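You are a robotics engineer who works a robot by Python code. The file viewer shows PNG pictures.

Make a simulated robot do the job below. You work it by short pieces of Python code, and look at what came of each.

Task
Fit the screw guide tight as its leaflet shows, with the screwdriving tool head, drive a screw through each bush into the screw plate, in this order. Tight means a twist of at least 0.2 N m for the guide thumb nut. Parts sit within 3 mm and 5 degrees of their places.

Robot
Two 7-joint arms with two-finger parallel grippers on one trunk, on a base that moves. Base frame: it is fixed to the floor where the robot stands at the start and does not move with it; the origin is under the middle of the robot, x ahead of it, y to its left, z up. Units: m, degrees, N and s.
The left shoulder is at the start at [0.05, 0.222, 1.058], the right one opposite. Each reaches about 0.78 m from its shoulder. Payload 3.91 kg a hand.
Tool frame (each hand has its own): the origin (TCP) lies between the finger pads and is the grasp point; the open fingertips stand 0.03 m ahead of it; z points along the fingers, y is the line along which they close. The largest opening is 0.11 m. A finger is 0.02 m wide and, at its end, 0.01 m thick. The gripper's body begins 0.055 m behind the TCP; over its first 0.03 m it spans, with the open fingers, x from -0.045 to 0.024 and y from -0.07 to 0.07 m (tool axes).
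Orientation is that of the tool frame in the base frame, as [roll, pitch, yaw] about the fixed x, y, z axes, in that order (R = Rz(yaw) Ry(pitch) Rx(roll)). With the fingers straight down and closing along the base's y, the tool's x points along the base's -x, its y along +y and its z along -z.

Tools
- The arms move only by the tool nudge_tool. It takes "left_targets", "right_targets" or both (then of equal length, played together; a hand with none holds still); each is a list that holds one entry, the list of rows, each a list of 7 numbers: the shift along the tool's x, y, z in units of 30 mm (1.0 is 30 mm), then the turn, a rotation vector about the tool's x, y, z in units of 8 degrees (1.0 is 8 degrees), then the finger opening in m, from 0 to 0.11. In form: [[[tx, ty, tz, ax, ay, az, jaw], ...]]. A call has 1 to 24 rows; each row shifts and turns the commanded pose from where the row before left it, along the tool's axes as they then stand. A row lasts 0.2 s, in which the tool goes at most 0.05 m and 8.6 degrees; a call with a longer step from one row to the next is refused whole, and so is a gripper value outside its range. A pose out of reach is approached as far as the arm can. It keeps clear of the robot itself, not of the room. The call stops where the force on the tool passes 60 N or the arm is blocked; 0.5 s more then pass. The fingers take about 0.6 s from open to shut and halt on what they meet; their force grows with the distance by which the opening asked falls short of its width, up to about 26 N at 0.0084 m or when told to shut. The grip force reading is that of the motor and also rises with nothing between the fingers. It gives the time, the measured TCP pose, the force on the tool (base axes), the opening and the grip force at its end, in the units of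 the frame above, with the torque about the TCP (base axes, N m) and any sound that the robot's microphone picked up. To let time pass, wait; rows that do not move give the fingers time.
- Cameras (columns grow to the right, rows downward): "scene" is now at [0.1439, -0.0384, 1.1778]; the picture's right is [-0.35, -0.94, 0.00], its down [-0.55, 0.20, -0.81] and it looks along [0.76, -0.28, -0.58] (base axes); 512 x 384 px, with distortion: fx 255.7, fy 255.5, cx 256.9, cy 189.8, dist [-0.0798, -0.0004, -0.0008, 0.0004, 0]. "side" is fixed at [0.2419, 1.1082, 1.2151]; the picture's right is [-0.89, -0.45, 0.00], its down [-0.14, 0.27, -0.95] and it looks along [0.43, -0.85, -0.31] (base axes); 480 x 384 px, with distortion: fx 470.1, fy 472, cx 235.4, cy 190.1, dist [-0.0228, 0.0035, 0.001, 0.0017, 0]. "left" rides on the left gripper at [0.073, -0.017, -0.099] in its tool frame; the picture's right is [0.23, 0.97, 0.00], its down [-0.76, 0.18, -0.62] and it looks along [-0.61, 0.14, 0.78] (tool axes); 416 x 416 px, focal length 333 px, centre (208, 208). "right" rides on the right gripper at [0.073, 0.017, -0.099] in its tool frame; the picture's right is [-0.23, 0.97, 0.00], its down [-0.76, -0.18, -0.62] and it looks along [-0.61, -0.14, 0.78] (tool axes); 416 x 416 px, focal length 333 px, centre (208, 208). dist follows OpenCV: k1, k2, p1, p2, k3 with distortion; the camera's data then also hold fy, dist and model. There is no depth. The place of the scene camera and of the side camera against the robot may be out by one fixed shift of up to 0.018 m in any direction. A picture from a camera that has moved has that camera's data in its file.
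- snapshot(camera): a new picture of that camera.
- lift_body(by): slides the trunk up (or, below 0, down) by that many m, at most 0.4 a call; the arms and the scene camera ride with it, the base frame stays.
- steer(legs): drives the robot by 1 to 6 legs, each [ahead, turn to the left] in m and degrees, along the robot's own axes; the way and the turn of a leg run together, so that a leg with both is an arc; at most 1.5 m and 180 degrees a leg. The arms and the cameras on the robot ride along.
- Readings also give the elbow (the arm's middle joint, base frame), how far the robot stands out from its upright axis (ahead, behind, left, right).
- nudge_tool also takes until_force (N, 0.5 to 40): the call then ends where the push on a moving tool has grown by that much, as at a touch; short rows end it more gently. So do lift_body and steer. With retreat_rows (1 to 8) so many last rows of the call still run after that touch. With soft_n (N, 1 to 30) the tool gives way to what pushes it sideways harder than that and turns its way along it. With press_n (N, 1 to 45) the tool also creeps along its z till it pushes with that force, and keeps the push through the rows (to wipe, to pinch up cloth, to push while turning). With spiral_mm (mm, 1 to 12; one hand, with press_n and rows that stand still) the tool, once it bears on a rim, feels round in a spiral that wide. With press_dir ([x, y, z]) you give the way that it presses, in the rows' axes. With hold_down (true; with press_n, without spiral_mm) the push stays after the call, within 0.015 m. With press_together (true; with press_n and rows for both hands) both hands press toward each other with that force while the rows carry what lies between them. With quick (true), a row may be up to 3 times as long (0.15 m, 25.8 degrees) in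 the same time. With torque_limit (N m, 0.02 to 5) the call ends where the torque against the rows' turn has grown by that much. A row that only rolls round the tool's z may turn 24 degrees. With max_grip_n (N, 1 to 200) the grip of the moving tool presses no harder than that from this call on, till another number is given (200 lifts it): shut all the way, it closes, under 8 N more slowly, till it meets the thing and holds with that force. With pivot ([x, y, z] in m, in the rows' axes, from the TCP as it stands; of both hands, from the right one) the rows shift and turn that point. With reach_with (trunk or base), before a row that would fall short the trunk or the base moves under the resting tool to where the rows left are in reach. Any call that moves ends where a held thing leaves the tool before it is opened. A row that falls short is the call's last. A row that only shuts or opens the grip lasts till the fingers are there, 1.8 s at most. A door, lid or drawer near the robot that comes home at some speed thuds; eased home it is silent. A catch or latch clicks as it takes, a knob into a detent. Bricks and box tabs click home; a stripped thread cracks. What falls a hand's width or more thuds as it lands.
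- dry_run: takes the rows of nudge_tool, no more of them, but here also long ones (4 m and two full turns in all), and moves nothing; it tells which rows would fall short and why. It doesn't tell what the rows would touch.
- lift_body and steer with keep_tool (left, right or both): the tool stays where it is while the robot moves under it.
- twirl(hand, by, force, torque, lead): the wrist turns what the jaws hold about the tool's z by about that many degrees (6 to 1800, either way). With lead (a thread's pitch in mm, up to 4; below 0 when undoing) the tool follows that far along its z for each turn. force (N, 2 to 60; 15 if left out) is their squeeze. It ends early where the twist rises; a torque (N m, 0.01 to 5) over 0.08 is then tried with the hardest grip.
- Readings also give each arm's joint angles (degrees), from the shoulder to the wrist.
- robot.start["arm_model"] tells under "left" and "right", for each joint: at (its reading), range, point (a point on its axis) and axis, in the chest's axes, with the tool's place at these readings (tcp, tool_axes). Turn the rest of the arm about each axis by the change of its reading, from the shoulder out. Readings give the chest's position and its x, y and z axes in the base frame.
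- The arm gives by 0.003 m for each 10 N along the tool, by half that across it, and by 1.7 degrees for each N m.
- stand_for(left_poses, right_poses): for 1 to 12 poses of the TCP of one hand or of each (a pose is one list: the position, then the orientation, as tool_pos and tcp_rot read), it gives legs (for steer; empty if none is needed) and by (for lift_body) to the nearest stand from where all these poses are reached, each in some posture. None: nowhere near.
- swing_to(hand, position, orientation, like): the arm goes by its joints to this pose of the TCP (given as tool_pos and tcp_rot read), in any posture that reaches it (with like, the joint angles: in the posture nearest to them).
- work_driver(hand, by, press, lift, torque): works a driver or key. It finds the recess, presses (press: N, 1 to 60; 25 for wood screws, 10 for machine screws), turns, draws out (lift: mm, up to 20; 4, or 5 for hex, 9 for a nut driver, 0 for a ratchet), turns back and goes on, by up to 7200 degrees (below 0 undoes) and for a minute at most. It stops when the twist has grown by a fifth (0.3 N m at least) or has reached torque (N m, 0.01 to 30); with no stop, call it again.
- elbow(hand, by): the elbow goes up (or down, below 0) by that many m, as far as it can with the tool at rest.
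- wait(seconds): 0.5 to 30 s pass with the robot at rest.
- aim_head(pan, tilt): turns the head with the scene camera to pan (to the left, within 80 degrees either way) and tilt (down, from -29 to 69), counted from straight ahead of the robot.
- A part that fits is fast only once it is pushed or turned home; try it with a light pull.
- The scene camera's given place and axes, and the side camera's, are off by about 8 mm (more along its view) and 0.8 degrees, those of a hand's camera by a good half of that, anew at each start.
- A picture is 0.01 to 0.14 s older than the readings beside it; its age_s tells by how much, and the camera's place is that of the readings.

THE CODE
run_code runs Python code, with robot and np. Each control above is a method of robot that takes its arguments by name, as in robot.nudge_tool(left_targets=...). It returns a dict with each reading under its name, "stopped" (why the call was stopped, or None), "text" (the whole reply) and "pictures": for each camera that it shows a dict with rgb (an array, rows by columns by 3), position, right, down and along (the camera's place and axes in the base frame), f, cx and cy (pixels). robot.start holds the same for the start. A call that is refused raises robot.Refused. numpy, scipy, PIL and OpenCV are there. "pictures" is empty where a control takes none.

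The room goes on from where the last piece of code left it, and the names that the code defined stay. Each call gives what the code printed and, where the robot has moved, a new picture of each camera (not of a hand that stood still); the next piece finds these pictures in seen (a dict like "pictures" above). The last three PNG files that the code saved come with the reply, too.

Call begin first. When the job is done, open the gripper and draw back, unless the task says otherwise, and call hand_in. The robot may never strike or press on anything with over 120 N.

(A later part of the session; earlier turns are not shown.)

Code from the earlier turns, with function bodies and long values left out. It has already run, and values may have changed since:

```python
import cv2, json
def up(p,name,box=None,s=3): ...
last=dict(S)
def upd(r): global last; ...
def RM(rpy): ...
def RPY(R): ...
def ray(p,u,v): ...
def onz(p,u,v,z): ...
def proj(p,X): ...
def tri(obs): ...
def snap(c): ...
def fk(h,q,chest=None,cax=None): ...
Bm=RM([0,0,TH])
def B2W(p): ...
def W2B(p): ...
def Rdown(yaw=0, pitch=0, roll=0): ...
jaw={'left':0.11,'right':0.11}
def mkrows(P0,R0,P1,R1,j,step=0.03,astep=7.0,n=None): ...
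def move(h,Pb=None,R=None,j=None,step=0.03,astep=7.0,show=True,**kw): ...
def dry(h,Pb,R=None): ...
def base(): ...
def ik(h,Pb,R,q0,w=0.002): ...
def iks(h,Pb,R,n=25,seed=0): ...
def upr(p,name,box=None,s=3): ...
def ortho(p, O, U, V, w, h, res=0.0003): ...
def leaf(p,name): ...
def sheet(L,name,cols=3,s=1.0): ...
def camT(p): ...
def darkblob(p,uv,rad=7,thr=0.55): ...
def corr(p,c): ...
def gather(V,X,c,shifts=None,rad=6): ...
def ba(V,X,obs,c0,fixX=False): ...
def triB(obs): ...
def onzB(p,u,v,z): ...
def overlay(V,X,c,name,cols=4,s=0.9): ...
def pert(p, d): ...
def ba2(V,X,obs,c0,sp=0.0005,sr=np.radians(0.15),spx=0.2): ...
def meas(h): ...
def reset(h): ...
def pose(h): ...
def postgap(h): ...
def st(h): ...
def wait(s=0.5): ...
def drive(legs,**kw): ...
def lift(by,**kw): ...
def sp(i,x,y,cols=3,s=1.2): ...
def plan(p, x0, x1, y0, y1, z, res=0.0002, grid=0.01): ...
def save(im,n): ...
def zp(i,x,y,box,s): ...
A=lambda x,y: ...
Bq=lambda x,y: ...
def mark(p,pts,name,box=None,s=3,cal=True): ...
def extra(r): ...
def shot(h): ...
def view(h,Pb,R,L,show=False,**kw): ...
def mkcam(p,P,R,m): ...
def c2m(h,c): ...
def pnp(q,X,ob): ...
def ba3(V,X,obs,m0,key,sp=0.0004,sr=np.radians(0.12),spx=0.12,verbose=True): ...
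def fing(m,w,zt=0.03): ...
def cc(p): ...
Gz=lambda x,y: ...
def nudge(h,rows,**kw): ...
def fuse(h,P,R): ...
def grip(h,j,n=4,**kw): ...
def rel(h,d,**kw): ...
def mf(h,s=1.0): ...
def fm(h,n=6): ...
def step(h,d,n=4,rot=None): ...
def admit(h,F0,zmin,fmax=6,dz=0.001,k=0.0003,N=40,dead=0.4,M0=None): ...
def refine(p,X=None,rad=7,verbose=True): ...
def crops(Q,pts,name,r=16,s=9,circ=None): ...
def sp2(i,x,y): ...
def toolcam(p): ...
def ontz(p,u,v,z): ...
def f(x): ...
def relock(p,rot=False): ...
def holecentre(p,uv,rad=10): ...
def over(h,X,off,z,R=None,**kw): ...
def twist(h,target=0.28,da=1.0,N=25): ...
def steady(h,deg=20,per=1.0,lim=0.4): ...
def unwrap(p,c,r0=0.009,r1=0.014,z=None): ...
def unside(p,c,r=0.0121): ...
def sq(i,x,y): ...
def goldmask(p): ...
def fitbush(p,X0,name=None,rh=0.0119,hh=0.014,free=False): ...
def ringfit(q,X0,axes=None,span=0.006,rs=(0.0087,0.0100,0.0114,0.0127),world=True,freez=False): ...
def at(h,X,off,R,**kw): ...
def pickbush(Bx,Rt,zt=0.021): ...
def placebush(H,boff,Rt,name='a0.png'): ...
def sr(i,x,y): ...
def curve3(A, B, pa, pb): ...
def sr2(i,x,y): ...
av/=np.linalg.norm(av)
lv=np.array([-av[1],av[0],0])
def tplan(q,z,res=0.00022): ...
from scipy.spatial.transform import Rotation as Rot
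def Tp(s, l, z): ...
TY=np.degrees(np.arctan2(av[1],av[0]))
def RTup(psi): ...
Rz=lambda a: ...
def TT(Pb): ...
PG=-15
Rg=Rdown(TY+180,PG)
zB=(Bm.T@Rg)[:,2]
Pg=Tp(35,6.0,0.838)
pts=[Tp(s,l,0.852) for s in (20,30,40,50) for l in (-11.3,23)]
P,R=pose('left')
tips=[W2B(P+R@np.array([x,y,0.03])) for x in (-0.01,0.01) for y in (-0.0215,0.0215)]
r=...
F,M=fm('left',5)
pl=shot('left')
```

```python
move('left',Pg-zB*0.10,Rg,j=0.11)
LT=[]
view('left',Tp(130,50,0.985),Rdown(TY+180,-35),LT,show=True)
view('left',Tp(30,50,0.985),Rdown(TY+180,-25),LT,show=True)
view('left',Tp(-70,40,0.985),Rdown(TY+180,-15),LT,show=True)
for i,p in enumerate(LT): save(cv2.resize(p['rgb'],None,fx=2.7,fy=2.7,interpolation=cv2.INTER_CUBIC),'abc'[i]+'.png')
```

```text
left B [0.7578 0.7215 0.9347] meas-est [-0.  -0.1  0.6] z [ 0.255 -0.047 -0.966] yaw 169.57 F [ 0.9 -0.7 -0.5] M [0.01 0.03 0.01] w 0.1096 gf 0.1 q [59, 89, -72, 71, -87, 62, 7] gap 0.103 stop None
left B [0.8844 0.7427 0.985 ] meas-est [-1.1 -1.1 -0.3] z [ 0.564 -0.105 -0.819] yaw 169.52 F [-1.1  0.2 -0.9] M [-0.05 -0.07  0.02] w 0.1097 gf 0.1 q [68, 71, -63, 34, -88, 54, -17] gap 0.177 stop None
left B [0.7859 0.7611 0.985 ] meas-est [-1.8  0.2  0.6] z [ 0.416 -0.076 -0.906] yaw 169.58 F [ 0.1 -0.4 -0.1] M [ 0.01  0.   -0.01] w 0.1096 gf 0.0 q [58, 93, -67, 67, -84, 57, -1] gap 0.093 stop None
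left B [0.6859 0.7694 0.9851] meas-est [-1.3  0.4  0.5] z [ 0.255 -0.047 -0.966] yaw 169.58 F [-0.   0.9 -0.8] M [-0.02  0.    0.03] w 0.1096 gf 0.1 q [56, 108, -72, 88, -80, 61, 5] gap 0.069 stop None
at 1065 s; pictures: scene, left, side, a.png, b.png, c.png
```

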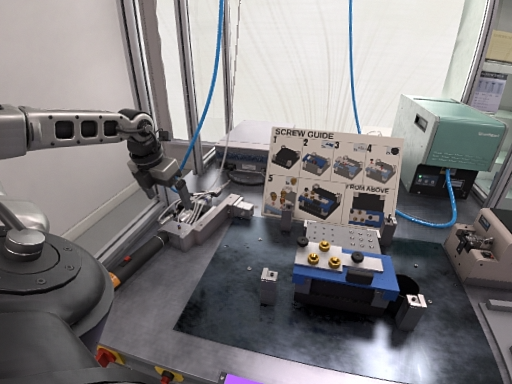

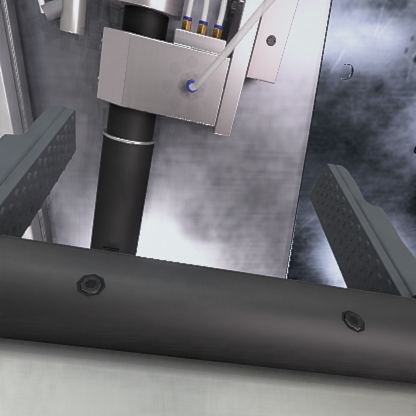

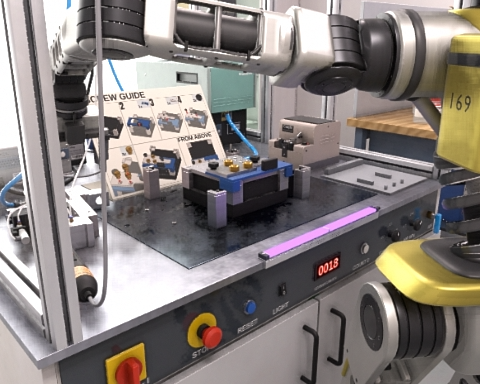

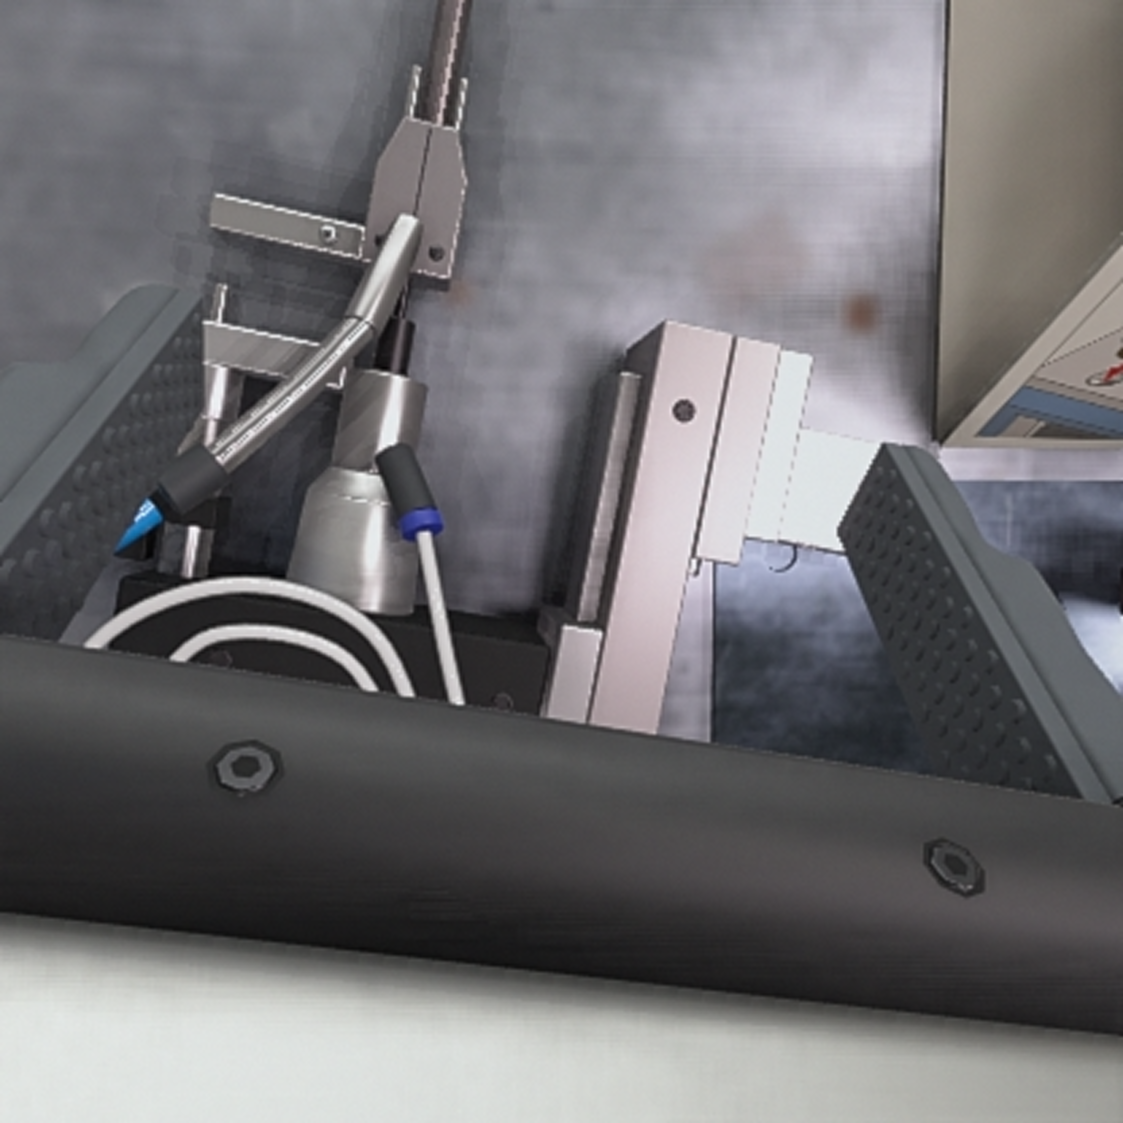

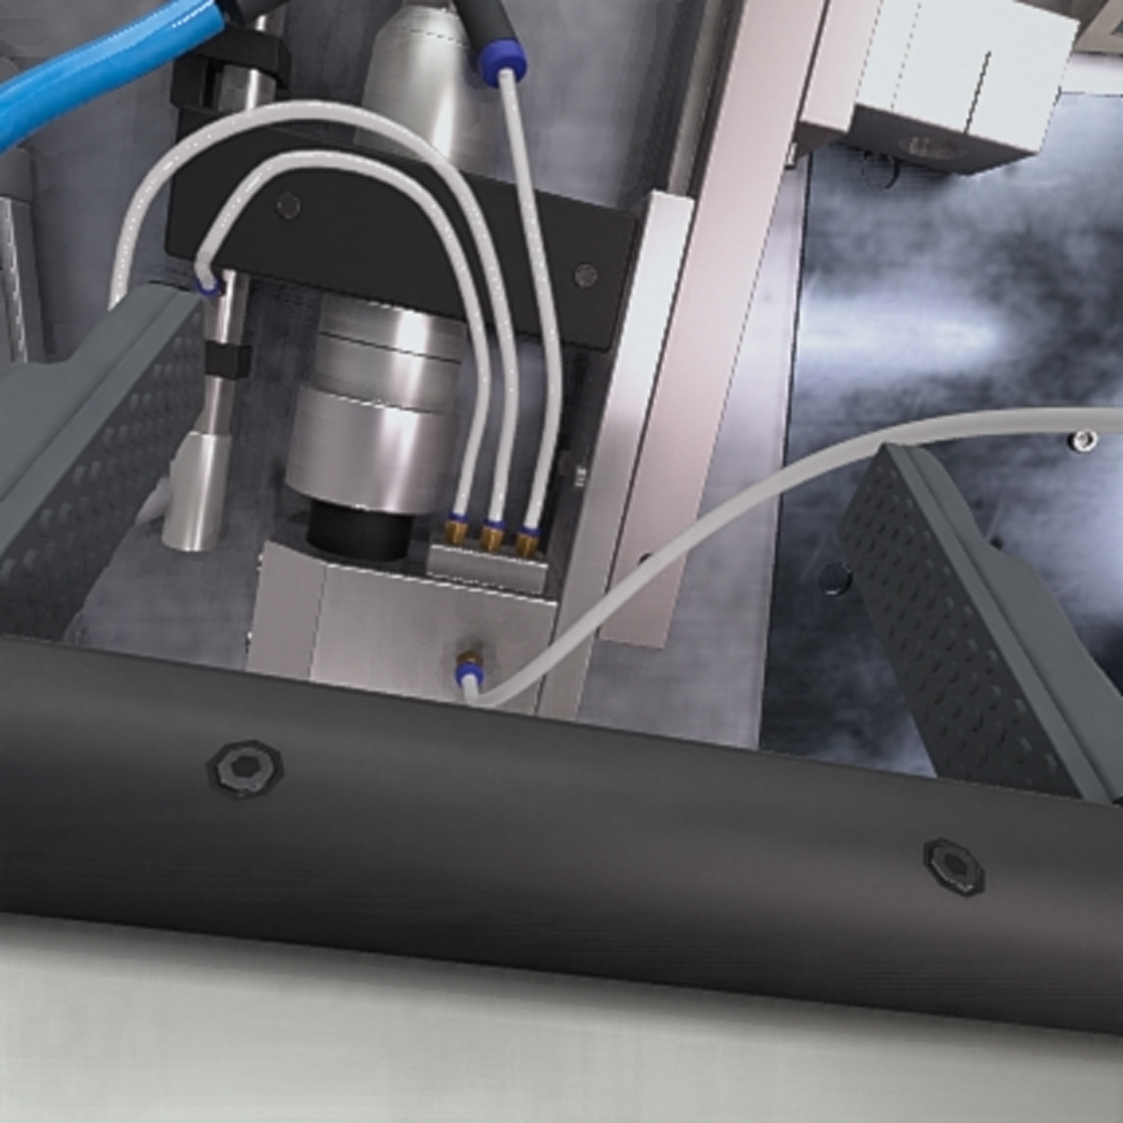

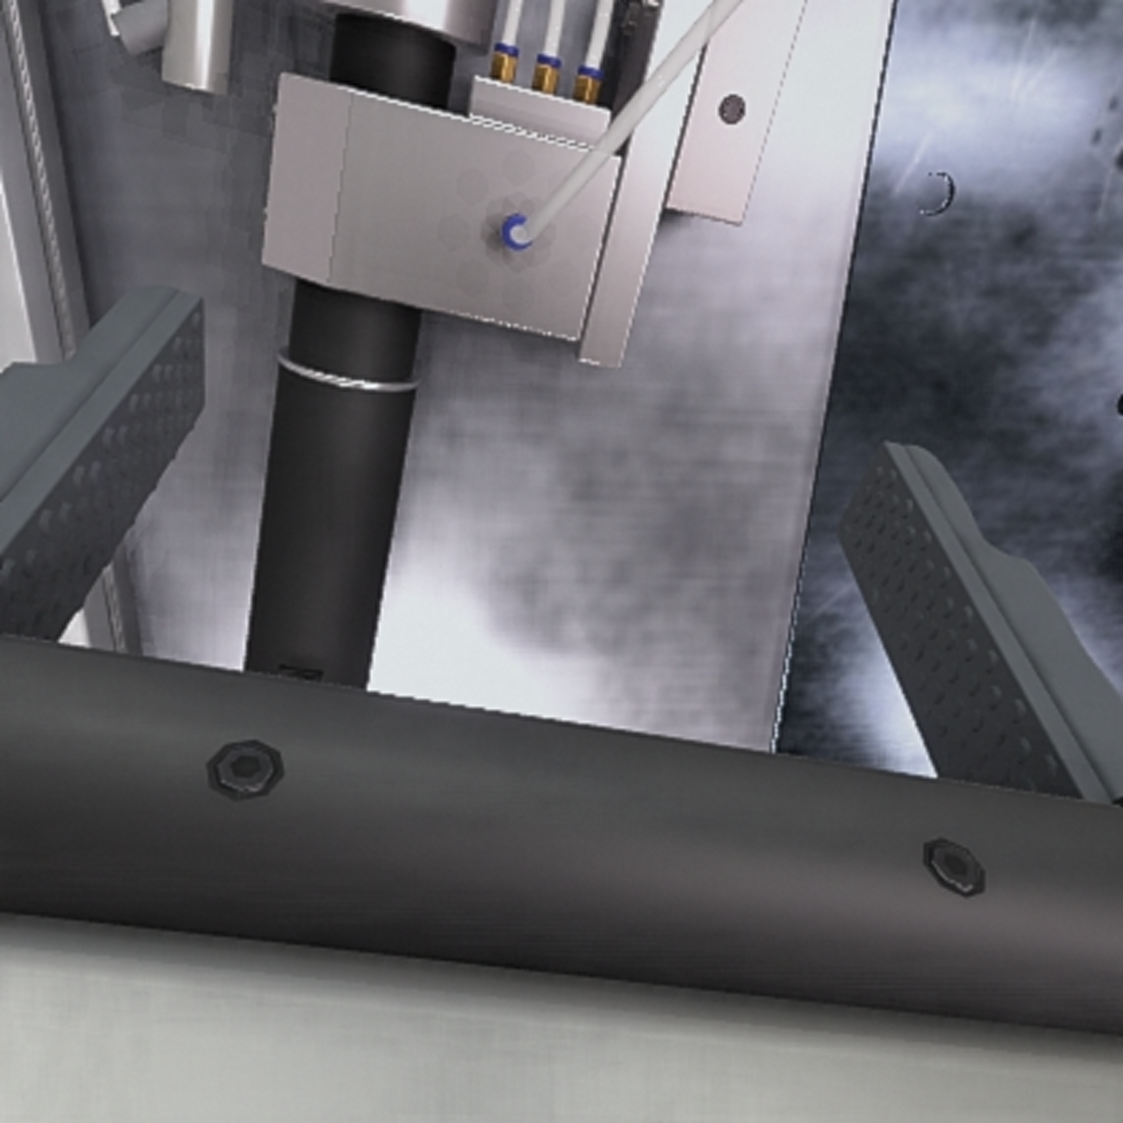

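```python
q2,q3=cc(LT[1]),cc(LT[2]);q1=cc(LT[0])
f=lambda u,v:(u/2.7-0.31,v/2.7-0.31)
def t2(a,b,qa=q2,qb=q3):
    X,e=triB([(qa,*f(*a)),(qb,*f(*b))]);return TT(X).round(4),np.round(e,1)
print('blk chamfer outer front',t2((266,541),(282,73)))
print('blk chamfer inner front',t2((326,564),(351,92)))
print('spine end R',t2((664,648),(741,224)))
print('small cyl end',t2((190,545),(195,90)))
print('fitting',t2((469,674),(516,232)))
for n,(u,v,z) in dict(blkRearL=(264,262,0.843),blkRearCh=(331,283,0.852),blkRearR=(578,340,0.852),plR=(620,366,0.852),drvL=(291,340,0.827),drvR=(418,340,0.827),drvL2=(247,665,0.827),drvR2=(368,680,0.827)).items():
    print(n,TT(onzB(q3,*f(u,v),z)).round(3))
for n,(u,v,z) in dict(noseL=(437,5,0.827),noseR=(471,5,0.827),noseL2=(424,110,0.827),noseR2=(452,110,0.827),spEnd=(668,322,0.852),plEnd=(600,630,0.852),clampPl=(697,558,0.852)).items():
    print(n,TT(onzB(q1,*f(u,v),z)).round(3))
q0=np.array(last['left_joint angles'],float)
for pg in (-20,-35):
  for z in (0.836,0.9,0.98):
    q,e,pts=ik('left',Tp(-54,57,z),Rdown(TY+180,pg),q0);print(pg,z,q.round(0),round(e,3),pts[3].round(3),pts[5].round(3))
print(W2B(last['left_elbow']))
```

```text
blk chamfer outer front (array([-17.7954, 112.03  ,   0.8391]), array([0.4, 0.4]))
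blk chamfer inner front (array([-18.4208,  92.7983,   0.8506]), array([0.6, 0.6]))
spine end R (array([-25.7246, -11.0443,   0.8511]), array([0.4, 0.4]))
small cyl end (array([-26.645 , 136.3287,   0.8264]), array([0.5, 0.5]))
fitting (array([-40.3962,  47.0589,   0.8615]), array([0.6, 0.6]))
blkRearL [-64.054 111.438   0.843]
blkRearCh [-64.268  92.18    0.852]
blkRearR [-64.583  24.909   0.852]
plR [-69.06   11.679   0.852]
drvL [-86.668 105.034   0.827]
drvR [-78.63   68.587   0.827]
drvL2 [-199.649  107.298    0.827]
drvR2 [-197.977   66.221    0.827]
noseL [275.324  90.692   0.827]
noseR [278.039  80.923   0.827]
noseL2 [244.425  88.965   0.827]
noseR2 [246.538  80.813   0.827]
spEnd [193.168   8.443   0.852]
plEnd [101.51   10.874   0.852]
clampPl [127.614 -13.804   0.852]
-20 0.836 [ 47.  95. -89.  74. -70.  31.  -4.] 0.0 [0.412 0.808 1.19 ] [0.641 0.795 1.015]
-20 0.9 [ 54. 102. -85.  81. -76.  41.  -0.] 0.0 [0.387 0.822 1.212] [0.641 0.795 1.079]
-20 0.98 [ 58. 108. -75.  84. -79.  55.   1.] 0.0 [0.363 0.831 1.228] [0.641 0.795 1.159]
-35 0.836 [  52.   99. -102.   81.  -69.    8.   -4.] 0.0 [0.396 0.817 1.198] [0.598 0.803 0.992]
-35 0.9 [ 56. 107. -95.  88. -80.  19.   3.] 0.0 [0.364 0.832 1.222] [0.598 0.803 1.056]
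-35 0.98 [ 62. 114. -85.  93. -81.  34.   4.] 0.0 [0.33  0.842 1.236] [0.598 0.803 1.136]
[0.3583 0.8321 1.2338]
at 1065 s; pictures: none, as the robot has not moved
```

```python
move('left',Tp(-60,20,0.98),Rdown(TY+180,-20))
r=upd(robot.elbow(hand='left',by=0.10));print(r['text'][:400])
st('left');print(W2B(last['left_elbow']))
```

```text
left B [0.6924 0.7478 0.98  ] meas-est [ 0.3 -0.7  0.2] z [ 0.336 -0.061 -0.94 ] yaw 169.58 F [-0.9  0.1 -0.2] M [ 0.01 -0.04  0.  ] w 0.1096 gf 0.0 q [56, 108, -73, 92, -84, 55, 10] gap 0.071 stop None
t: 1069.8
left_tool_pos: [0.9115, 0.4544, 0.9798]
left_tcp_rot: [-179.7, -19.6, -31.0]
left_force: [0.5, -0.7, 0.6]
left_moment: [-0.04, 0.01, -0.02]
left_grip_width: 0.1096
left_gripper_force: 0.0
left_joint angles: [5.2, 121.0, -50.2, 92.6, -50.6, 32.0, -3.1]
left_elbow: [0.6455, 0.5866, 1.3306]
right_tool_pos: [0.2011, -0.0474, 1.0794]
right_tcp_rot: [179.7, 0.1, 124.1]
right_force: [0.0, 0.2, 
left B [0.6924 0.7478 0.98  ] meas-est [-0.1 -0.7 -0.2] z [ 0.336 -0.061 -0.94 ] yaw 169.58 F [ 0.7 -0.5  0.6] M [-0.04 -0.   -0.02] w 0.1096 gf 0.0 q [5, 121, -50, 92, -50, 32, -3] gap 0.119 stop None
[0.3968 0.7768 1.3306]
at 1070 s; pictures: scene, left, side
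```

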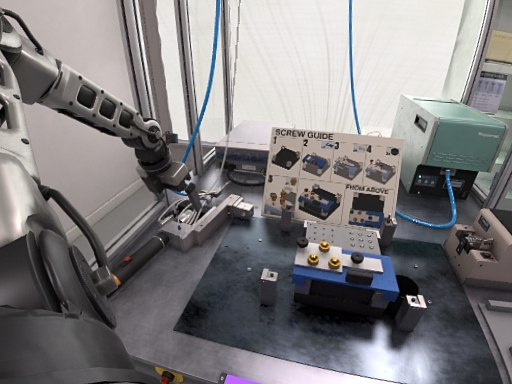

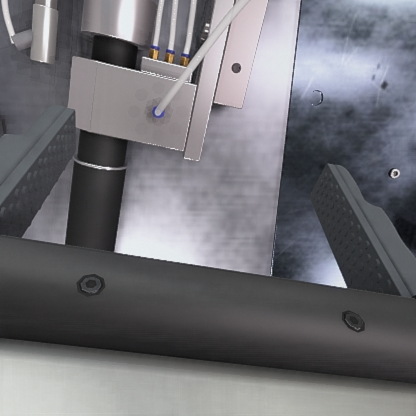

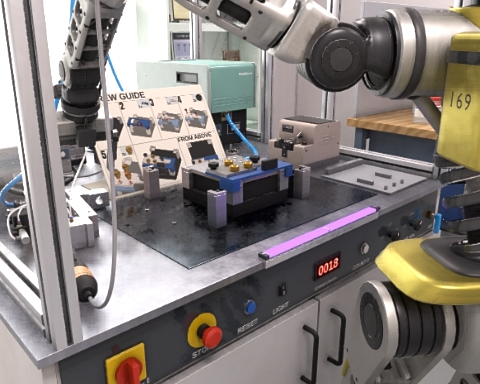

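```python
PG=-38;Rg=Rdown(TY+180,PG);zB=(Bm.T@Rg)[:,2]
Pg=Tp(-57,61.5,0.836)
def gomove(h,Pb,R,**kw):
    P0,R0=pose(h)
    d=robot.dry_run(**{h+'_targets':[mkrows(P0,R0,B2W(Pb),R,jaw[h],n=12)]})
    if 'every row is in reach' not in d['text']: raise Exception(d['text'])
    r=move(h,Pb,R,**kw)
    print('   elbow',W2B(last[h+'_elbow']).round(3))
    if r['stopped'] and 'until_force' not in kw: raise Exception(r['stopped'])
    return r
gomove('left',Tp(-57,40,0.93),Rdown(TY+180,-30),step=0.015,astep=4)
gomove('left',Tp(-57,61.5,0.888),Rg,step=0.015,astep=4)
wait();pl=shot('left')
pts=[Tp(s,l,z) for s in (-64,-18) for l,z in ((11,0.852),(92.5,0.851),(112,0.839))]+[Tp(-25.7,-11,0.852)]
P,R=pose('left');tips=[W2B(P+R@np.array([x,y,0.03])) for x in (-0.01,0.01) for y in (-0.055,0.055)]
mark(pl,pts+tips,'a.png',s=3)
```

```text
left B [0.699  0.7669 0.93  ] meas-est [ 0.7 -0.5 -0.3] z [ 0.492 -0.09  -0.866] yaw 169.57 F [ 0.6  0.1 -0.3] M [ 0.02 -0.02  0.02] w 0.1096 gf 0.1 q [9, 114, -61, 92, -52, 14, -7] gap 0.102 stop None
   elbow [0.398 0.791 1.294]
left B [0.7029 0.7881 0.888 ] meas-est [ 0.7 -0.2 -0.3] z [ 0.605 -0.112 -0.788] yaw 169.55 F [ 0.3 -0.1  0.4] M [ 0.01 -0.03 -0.02] w 0.1096 gf 0.1 q [32, 106, -83, 87, -47, 5, -22] gap 0.078 stop None
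   elbow [0.384 0.82  1.243]
at 1073 s; pictures: scene, left, side, a.png
```

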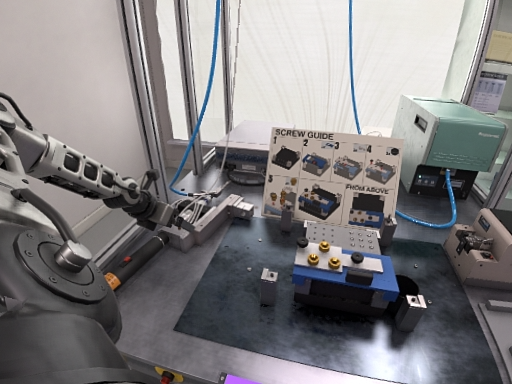

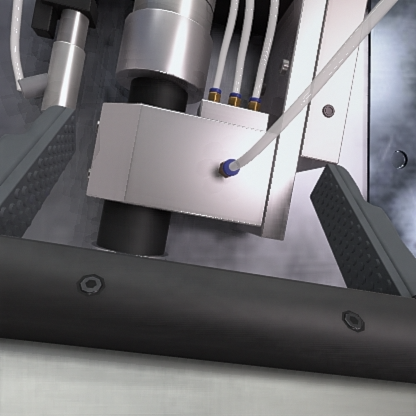

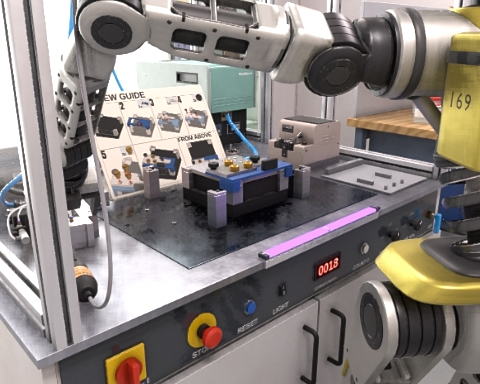

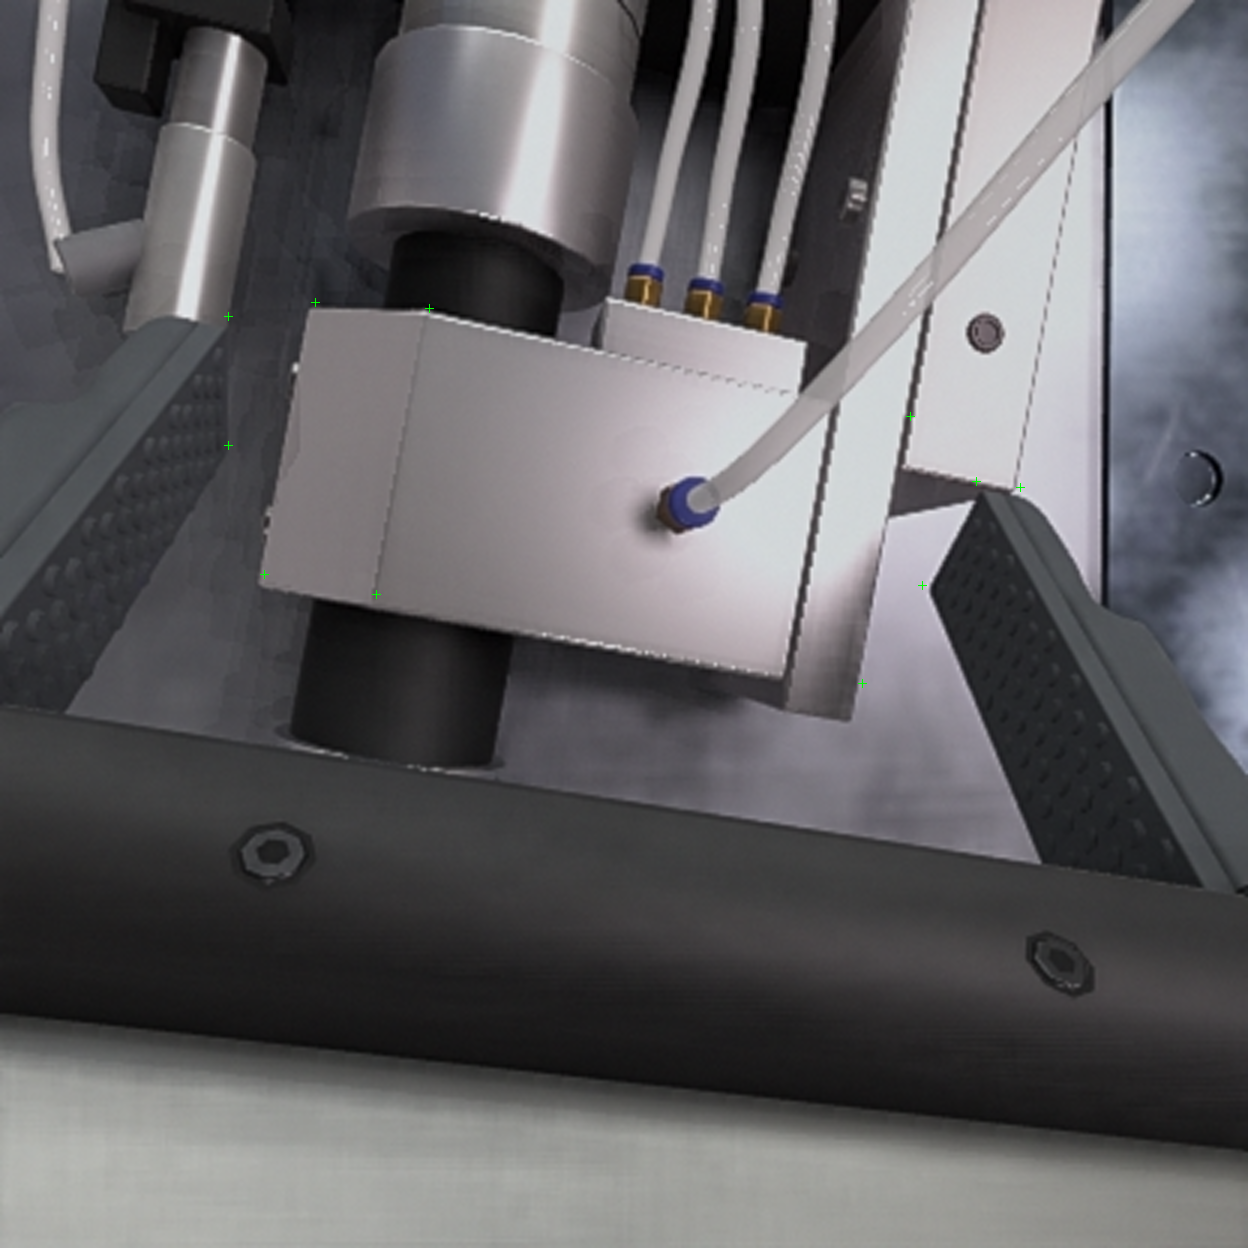

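```python
Pg=Tp(-57.5,62,0.836)
r=gomove('left',Pg,Rg,step=0.004,until_force=4)
print(fm('left',3))
pl=shot('left');mark(pl,pts,'a.png',s=2)
```

```text
left B [0.7024 0.7887 0.8359] meas-est [-0.3  0.3 -0.4] z [ 0.605 -0.112 -0.788] yaw 169.57 F [-0.3 -0.2 -0.7] M [0.01 0.03 0.  ] w 0.1096 gf 0.1 q [51, 99, -103, 81, -41, 3, -31] gap 0.077 stop None
   elbow [0.393 0.819 1.2  ]
(array([ 0.07, -0.04, -0.08]), array([ 0.004, -0.002,  0.01 ]))
at 1077 s; pictures: scene, left, side, a.png
```

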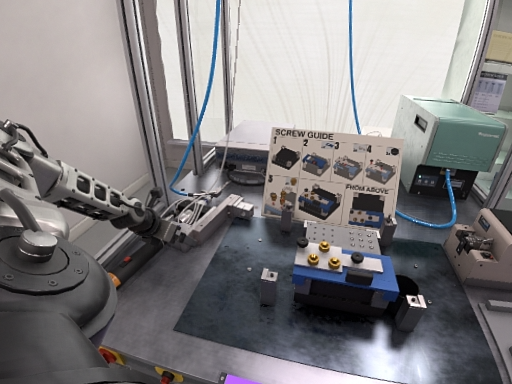

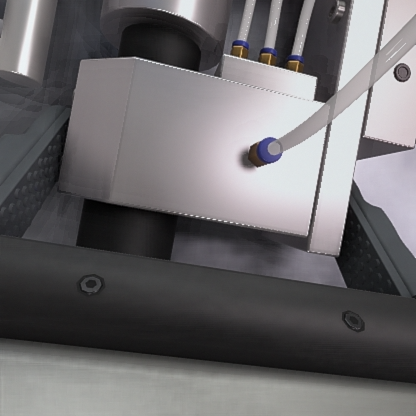

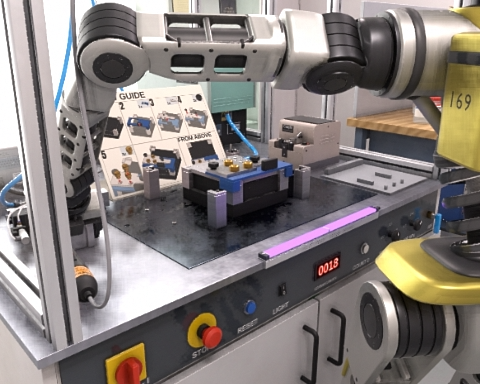

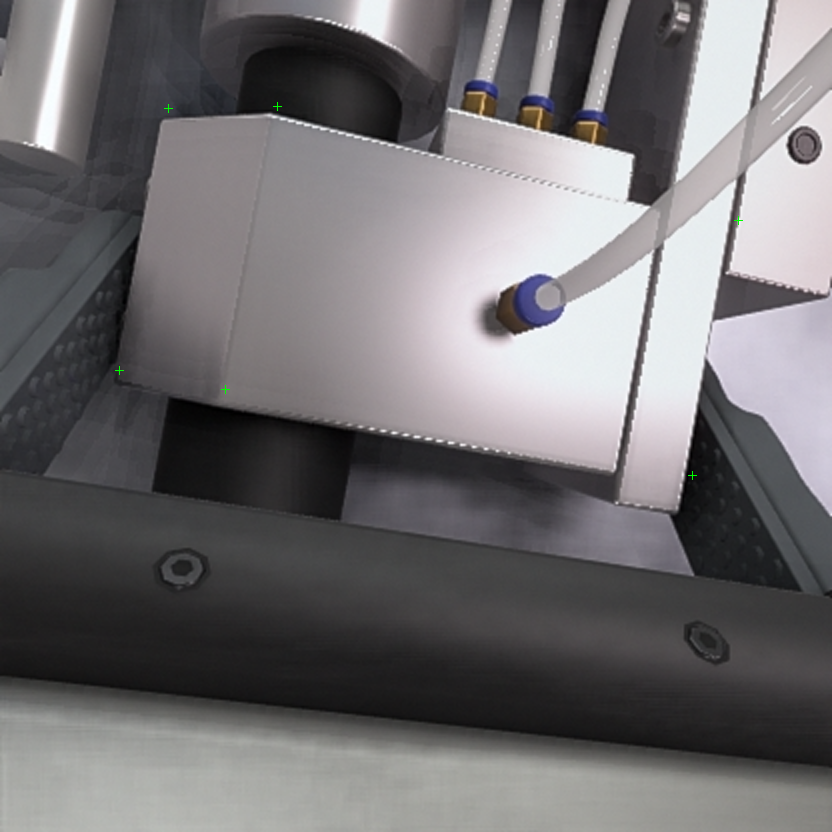

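```python
grip('left',0.0,n=5,max_grip_n=200)
print(fm('left',2))
pl0=shot('left');G0=(W2B(pose('left')[0]),pose('left')[1])
def TF(v): return np.array([v@av,v@lv,v[2]])
for i in range(10):
    F,M,r=step('left',np.array([0,0,0.0012]),n=3)
    print(W2B(pose('left')[0])[2].round(4),W2B(meas('left')[0])[2].round(4),TF(F).round(1),TF(M).round(2),r['left_grip_width'],r['stopped'])
    if r['stopped'] or abs(F[2])>35: break
pl=shot('left')
save(np.hstack([cv2.resize(p['rgb'],None,fx=1.8,fy=1.8) for p in (pl0,pl)]),'a.png')
```

```text
left B [0.7024 0.7887 0.8359] meas-est [-0.2  0.7 -0.3] z [ 0.605 -0.112 -0.788] yaw 169.57 F [ 0.2  0.3 -0.4] M [0.01 0.01 0.  ] w 0.1016 gf 25.9 q [51, 99, -103, 81, -41, 3, -31] gap 0.077 stop None
(array([ 0.12,  0.12, -0.11]), array([ 0.026, -0.012,  0.05 ]))
0.8371 0.8356 [-0.3  0.1 -2.5] [-0.05 -0.1  -0.06] 0.1016 None
0.8383 0.8356 [ 1.6  0.9 -5.5] [0.13 0.33 0.12] 0.1016 None
   (reset)
0.8356 0.8356 [ 1.6  2.6 -7.9] [-0.03 -0.04 -0.02] 0.1016 None
0.8368 0.8356 [  1.5   3.  -10.2] [ 0.14 -0.13  0.03] 0.1016 None
0.838 0.8356 [  2.    3.6 -12.3] [ 0.02 -0.28 -0.02] 0.1016 None
0.8392 0.8357 [ -0.4   2.5 -16.6] [ 0.12 -0.26  0.07] 0.1017 None
   (reset)
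0.8357 0.8357 [ -1.1   1.5 -20.9] [ 0.01 -0.1   0.04] 0.1016 None
0.8369 0.8377 [ -4.    0.9 -23.2] [0.02 0.04 0.06] 0.1016 None
0.8381 0.838 [ -2.1   1.  -23.6] [0.04 0.15 0.04] 0.1016 None
0.8393 0.8388 [ -2.3   0.8 -25. ] [-0.12  0.17  0.07] 0.1017 None
at 1089 s; pictures: scene, left, side, a.png
```

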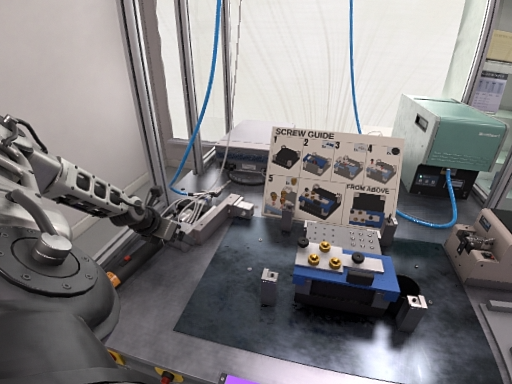

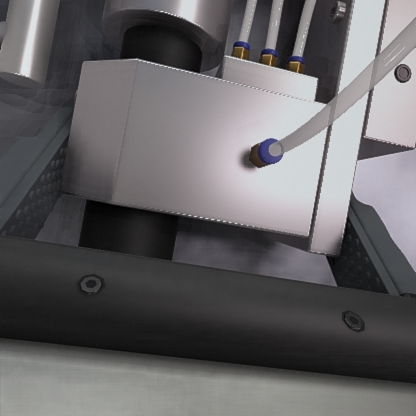

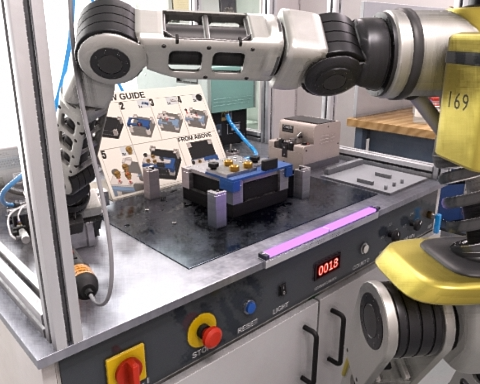

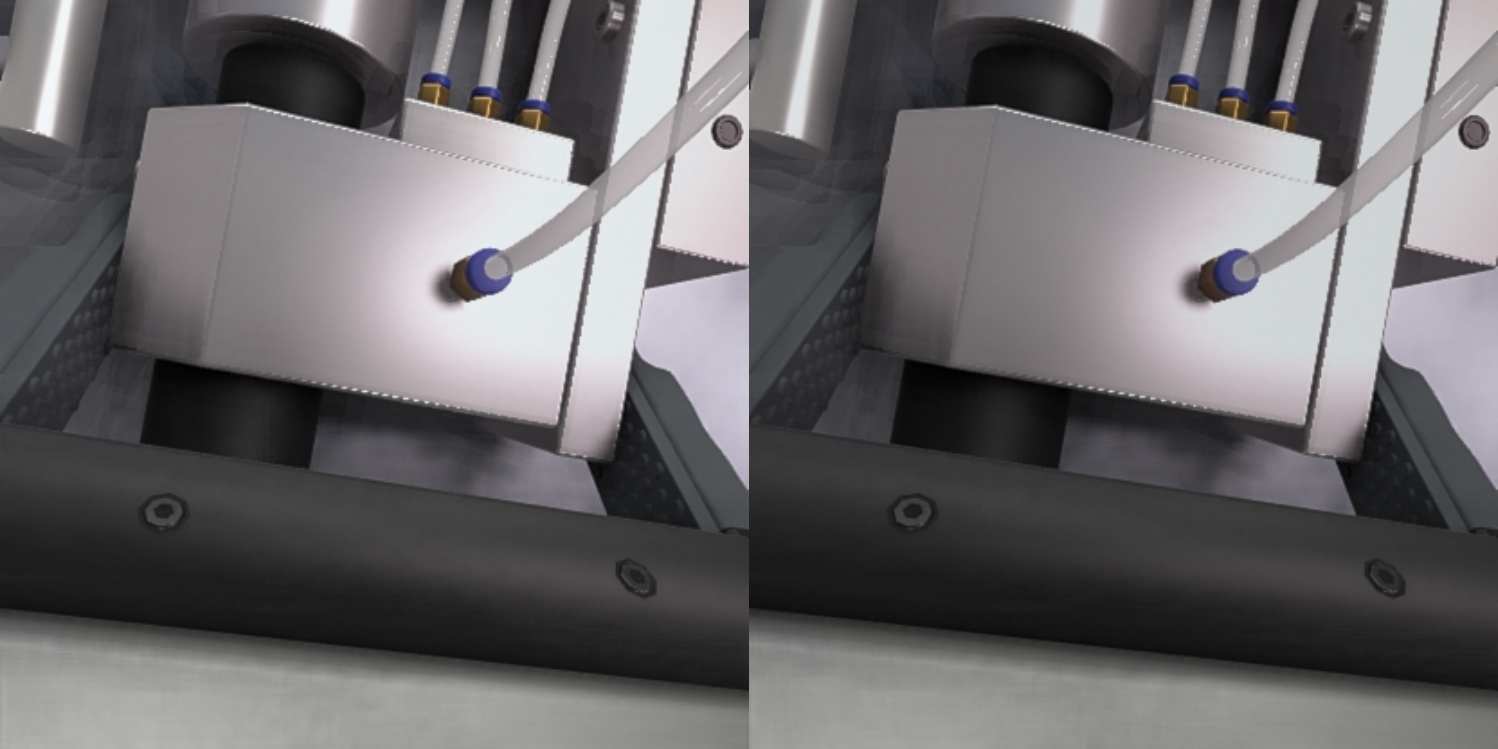

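```python
for i in range(7):
    F,M,r=step('left',np.array([0,0,0.0015]),n=3)
    Pm,Rm=meas('left')
    print(W2B(Pm)[2].round(4),TF(W2B(Rot.from_matrix(Rm@G0[1].T).as_rotvec(degrees=True))).round(2),TF(F).round(1),TF(M).round(2),r['left_grip_width'],r['stopped'])
    if r['stopped'] or abs(F[2])>38: break
F,M=fm('left',4);print(TF(F),TF(M))
pl=shot('left')
save(np.hstack([cv2.resize(p['rgb'],None,fx=1.8,fy=1.8) for p in (pl0,pl)]),'a.png')
ps=snap('scene');up(ps,'b.png',(80,150,280,300),5)
```

```text
0.8406 [-0.47  0.7   0.15] [ -2.1   0.8 -24.9] [-0.16  0.16  0.09] 0.1016 None
0.8413 [-0.55  0.7   0.19] [ -2.5   0.8 -25.4] [-0.21  0.15  0.05] 0.1017 None
0.8441 [-0.55  0.5  -0.01] [ -1.8   0.5 -25. ] [-0.15  0.12  0.08] 0.1016 None
   (reset)
0.8503 [-0.07  0.6   0.05] [ -0.4  -0.  -24.2] [ 0.02  0.1  -0.02] 0.1016 None
0.852 [-0.15  0.9  -0.31] [  2.1  -0.8 -25.2] [ 0.03  0.25 -0.07] 0.102 None
0.8533 [-0.15  0.9  -0.31] [  1.1  -0.3 -25. ] [ 0.07  0.27 -0.12] 0.102 None
0.8579 [ 0.09  0.4  -0.12] [  1.1  -0.4 -25.2] [ 0.08  0.07 -0.26] 0.102 None
[  0.5129   0.5826 -24.84  ] [ 0.1498  0.2686 -0.03  ]
at 1098 s; pictures: scene, left, side, a.png, b.png
```

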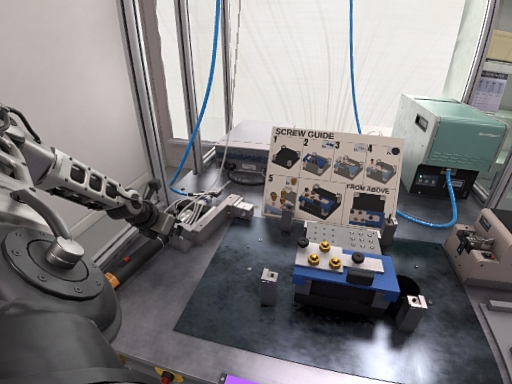

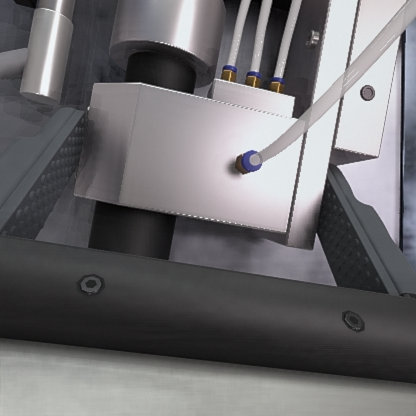

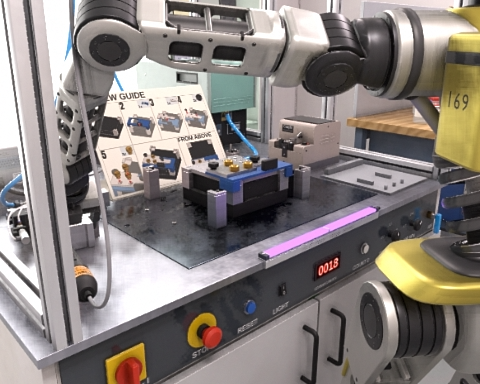

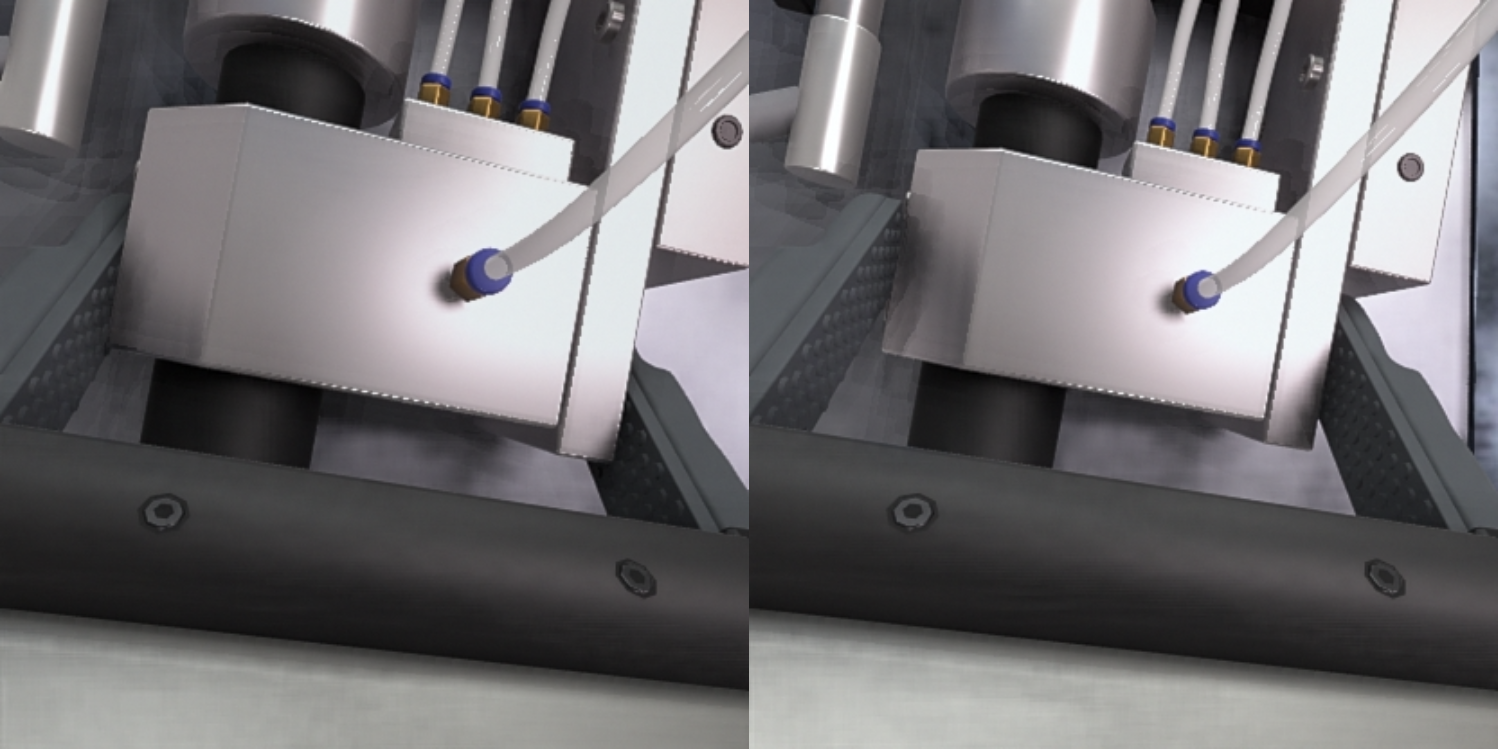

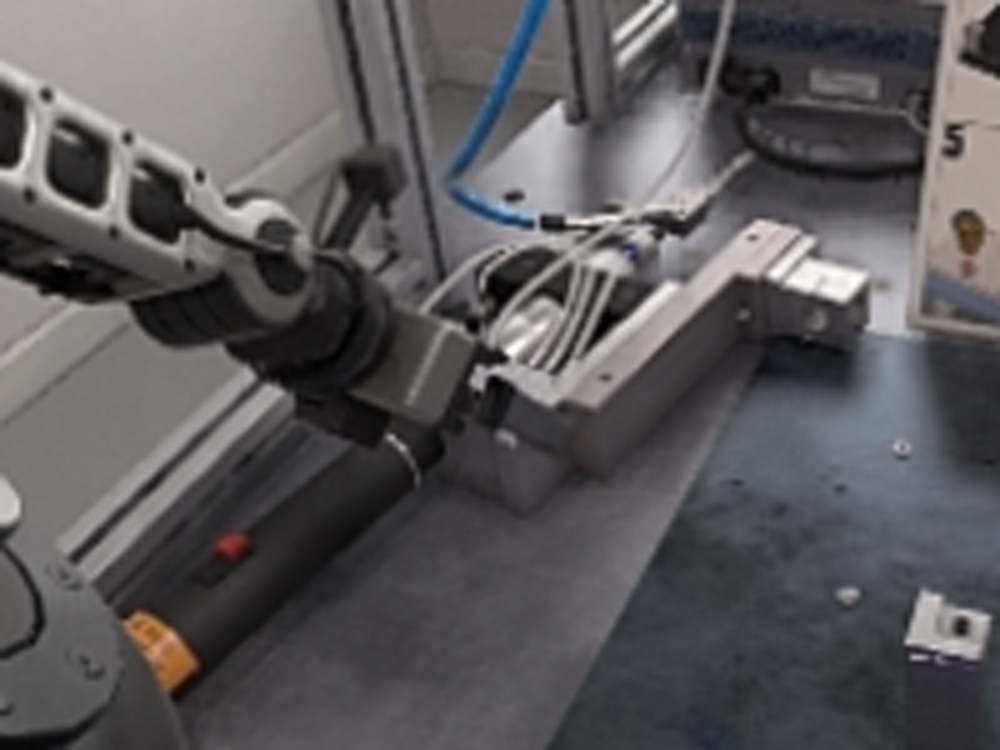

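```python
pl1=pl
for i in range(14):
    F,M,r=step('left',np.array([0,0,-0.0012]),n=3)
    Pm,Rm=meas('left')
    print(W2B(Pm)[2].round(4),TF(F).round(1),TF(M).round(2),r['left_grip_width'],r['stopped'])
    if r['stopped'] or F[2]>-2: break
pl2=shot('left')
save(np.hstack([cv2.resize(p['rgb'],None,fx=1.8,fy=1.8) for p in (pl1,pl2)]),'a.png')
print(r['text'])
```

```text
(reset)
0.8575 [ -0.3   0.3 -24.1] [ 0.03  0.28 -0.1 ] 0.1019 None
0.8575 [ -1.1   2.4 -19.4] [ 0.03  0.19 -0.09] 0.1019 None
0.8576 [  0.1   1.1 -16.1] [ 0.14  0.24 -0.07] 0.1019 None
0.8576 [  1.    1.6 -13. ] [ 0.13  0.22 -0.06] 0.1019 None
   (reset)
0.8576 [ 1.2  1.8 -8.7] [-0.09  0.23 -0.18] 0.1019 None
0.8585 [ 1.2  2.6 -6.4] [0.33 0.11 0.19] 0.1019 None
0.8585 [ 1.4  2.4 -3.8] [ 0.24  0.13 -0.06] 0.1019 None
   (reset)
0.8584 [ 1.6  2.7 -0.9] [0.39 0.12 0.14] 0.1019 None
t: 1105.9
left_tool_pos: [0.9358, 0.4907, 0.8584]
left_tcp_rot: [-179.9, -38.5, -31.4]
left_force: [3.3, 1.9, -1.4]
left_mean force: [2.76, 1.44, -0.93]
left_moment: [0.4, -0.1, 0.14]
left_grip_width: 0.1019
left_gripper_force: 25.6
left_joint angles: [41.9, 102.3, -93.8, 85.1, -44.0, 3.0, -27.7]
left_elbow: [0.6535, 0.6276, 1.2197]
right_tool_pos: [0.2013, -0.0462, 1.08]
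right_tcp_rot: [179.7, 0.2, 124.2]
right_force: [-0.3, -0.2, -0.1]
right_mean force: [-0.19, -0.07, -0.58]
right_moment: [0.01, 0.01, -0.02]
right_grip_width: 0.1102
right_gripper_force: 0.0
right_joint angles: [94.5, 65.4, -76.2, 129.3, 103.0, -102.2, 65.5]
right_elbow: [-0.0776, -0.0755, 1.2056]
left joints allow a turn about the tool's z of: [180.0, -310.0]
trunk travel left (down, up): [-0.43, 0.053]
robot x, y, heading: [0.2148, 0.3518, -55.7]
stands out: [0.37, 0.293, 0.738, 0.547]
chest position: [0.215, 0.3552, 1.1875]
chest axes: [[0.5613, -0.8276, -0.0001], [0.8276, 0.5613, -0.0004], [0.0004, 0.0001, 1.0]]
head pan, tilt: [49.9, 30.0]
stops so far: 3
at 1106 s; pictures: scene, side, a.png
```

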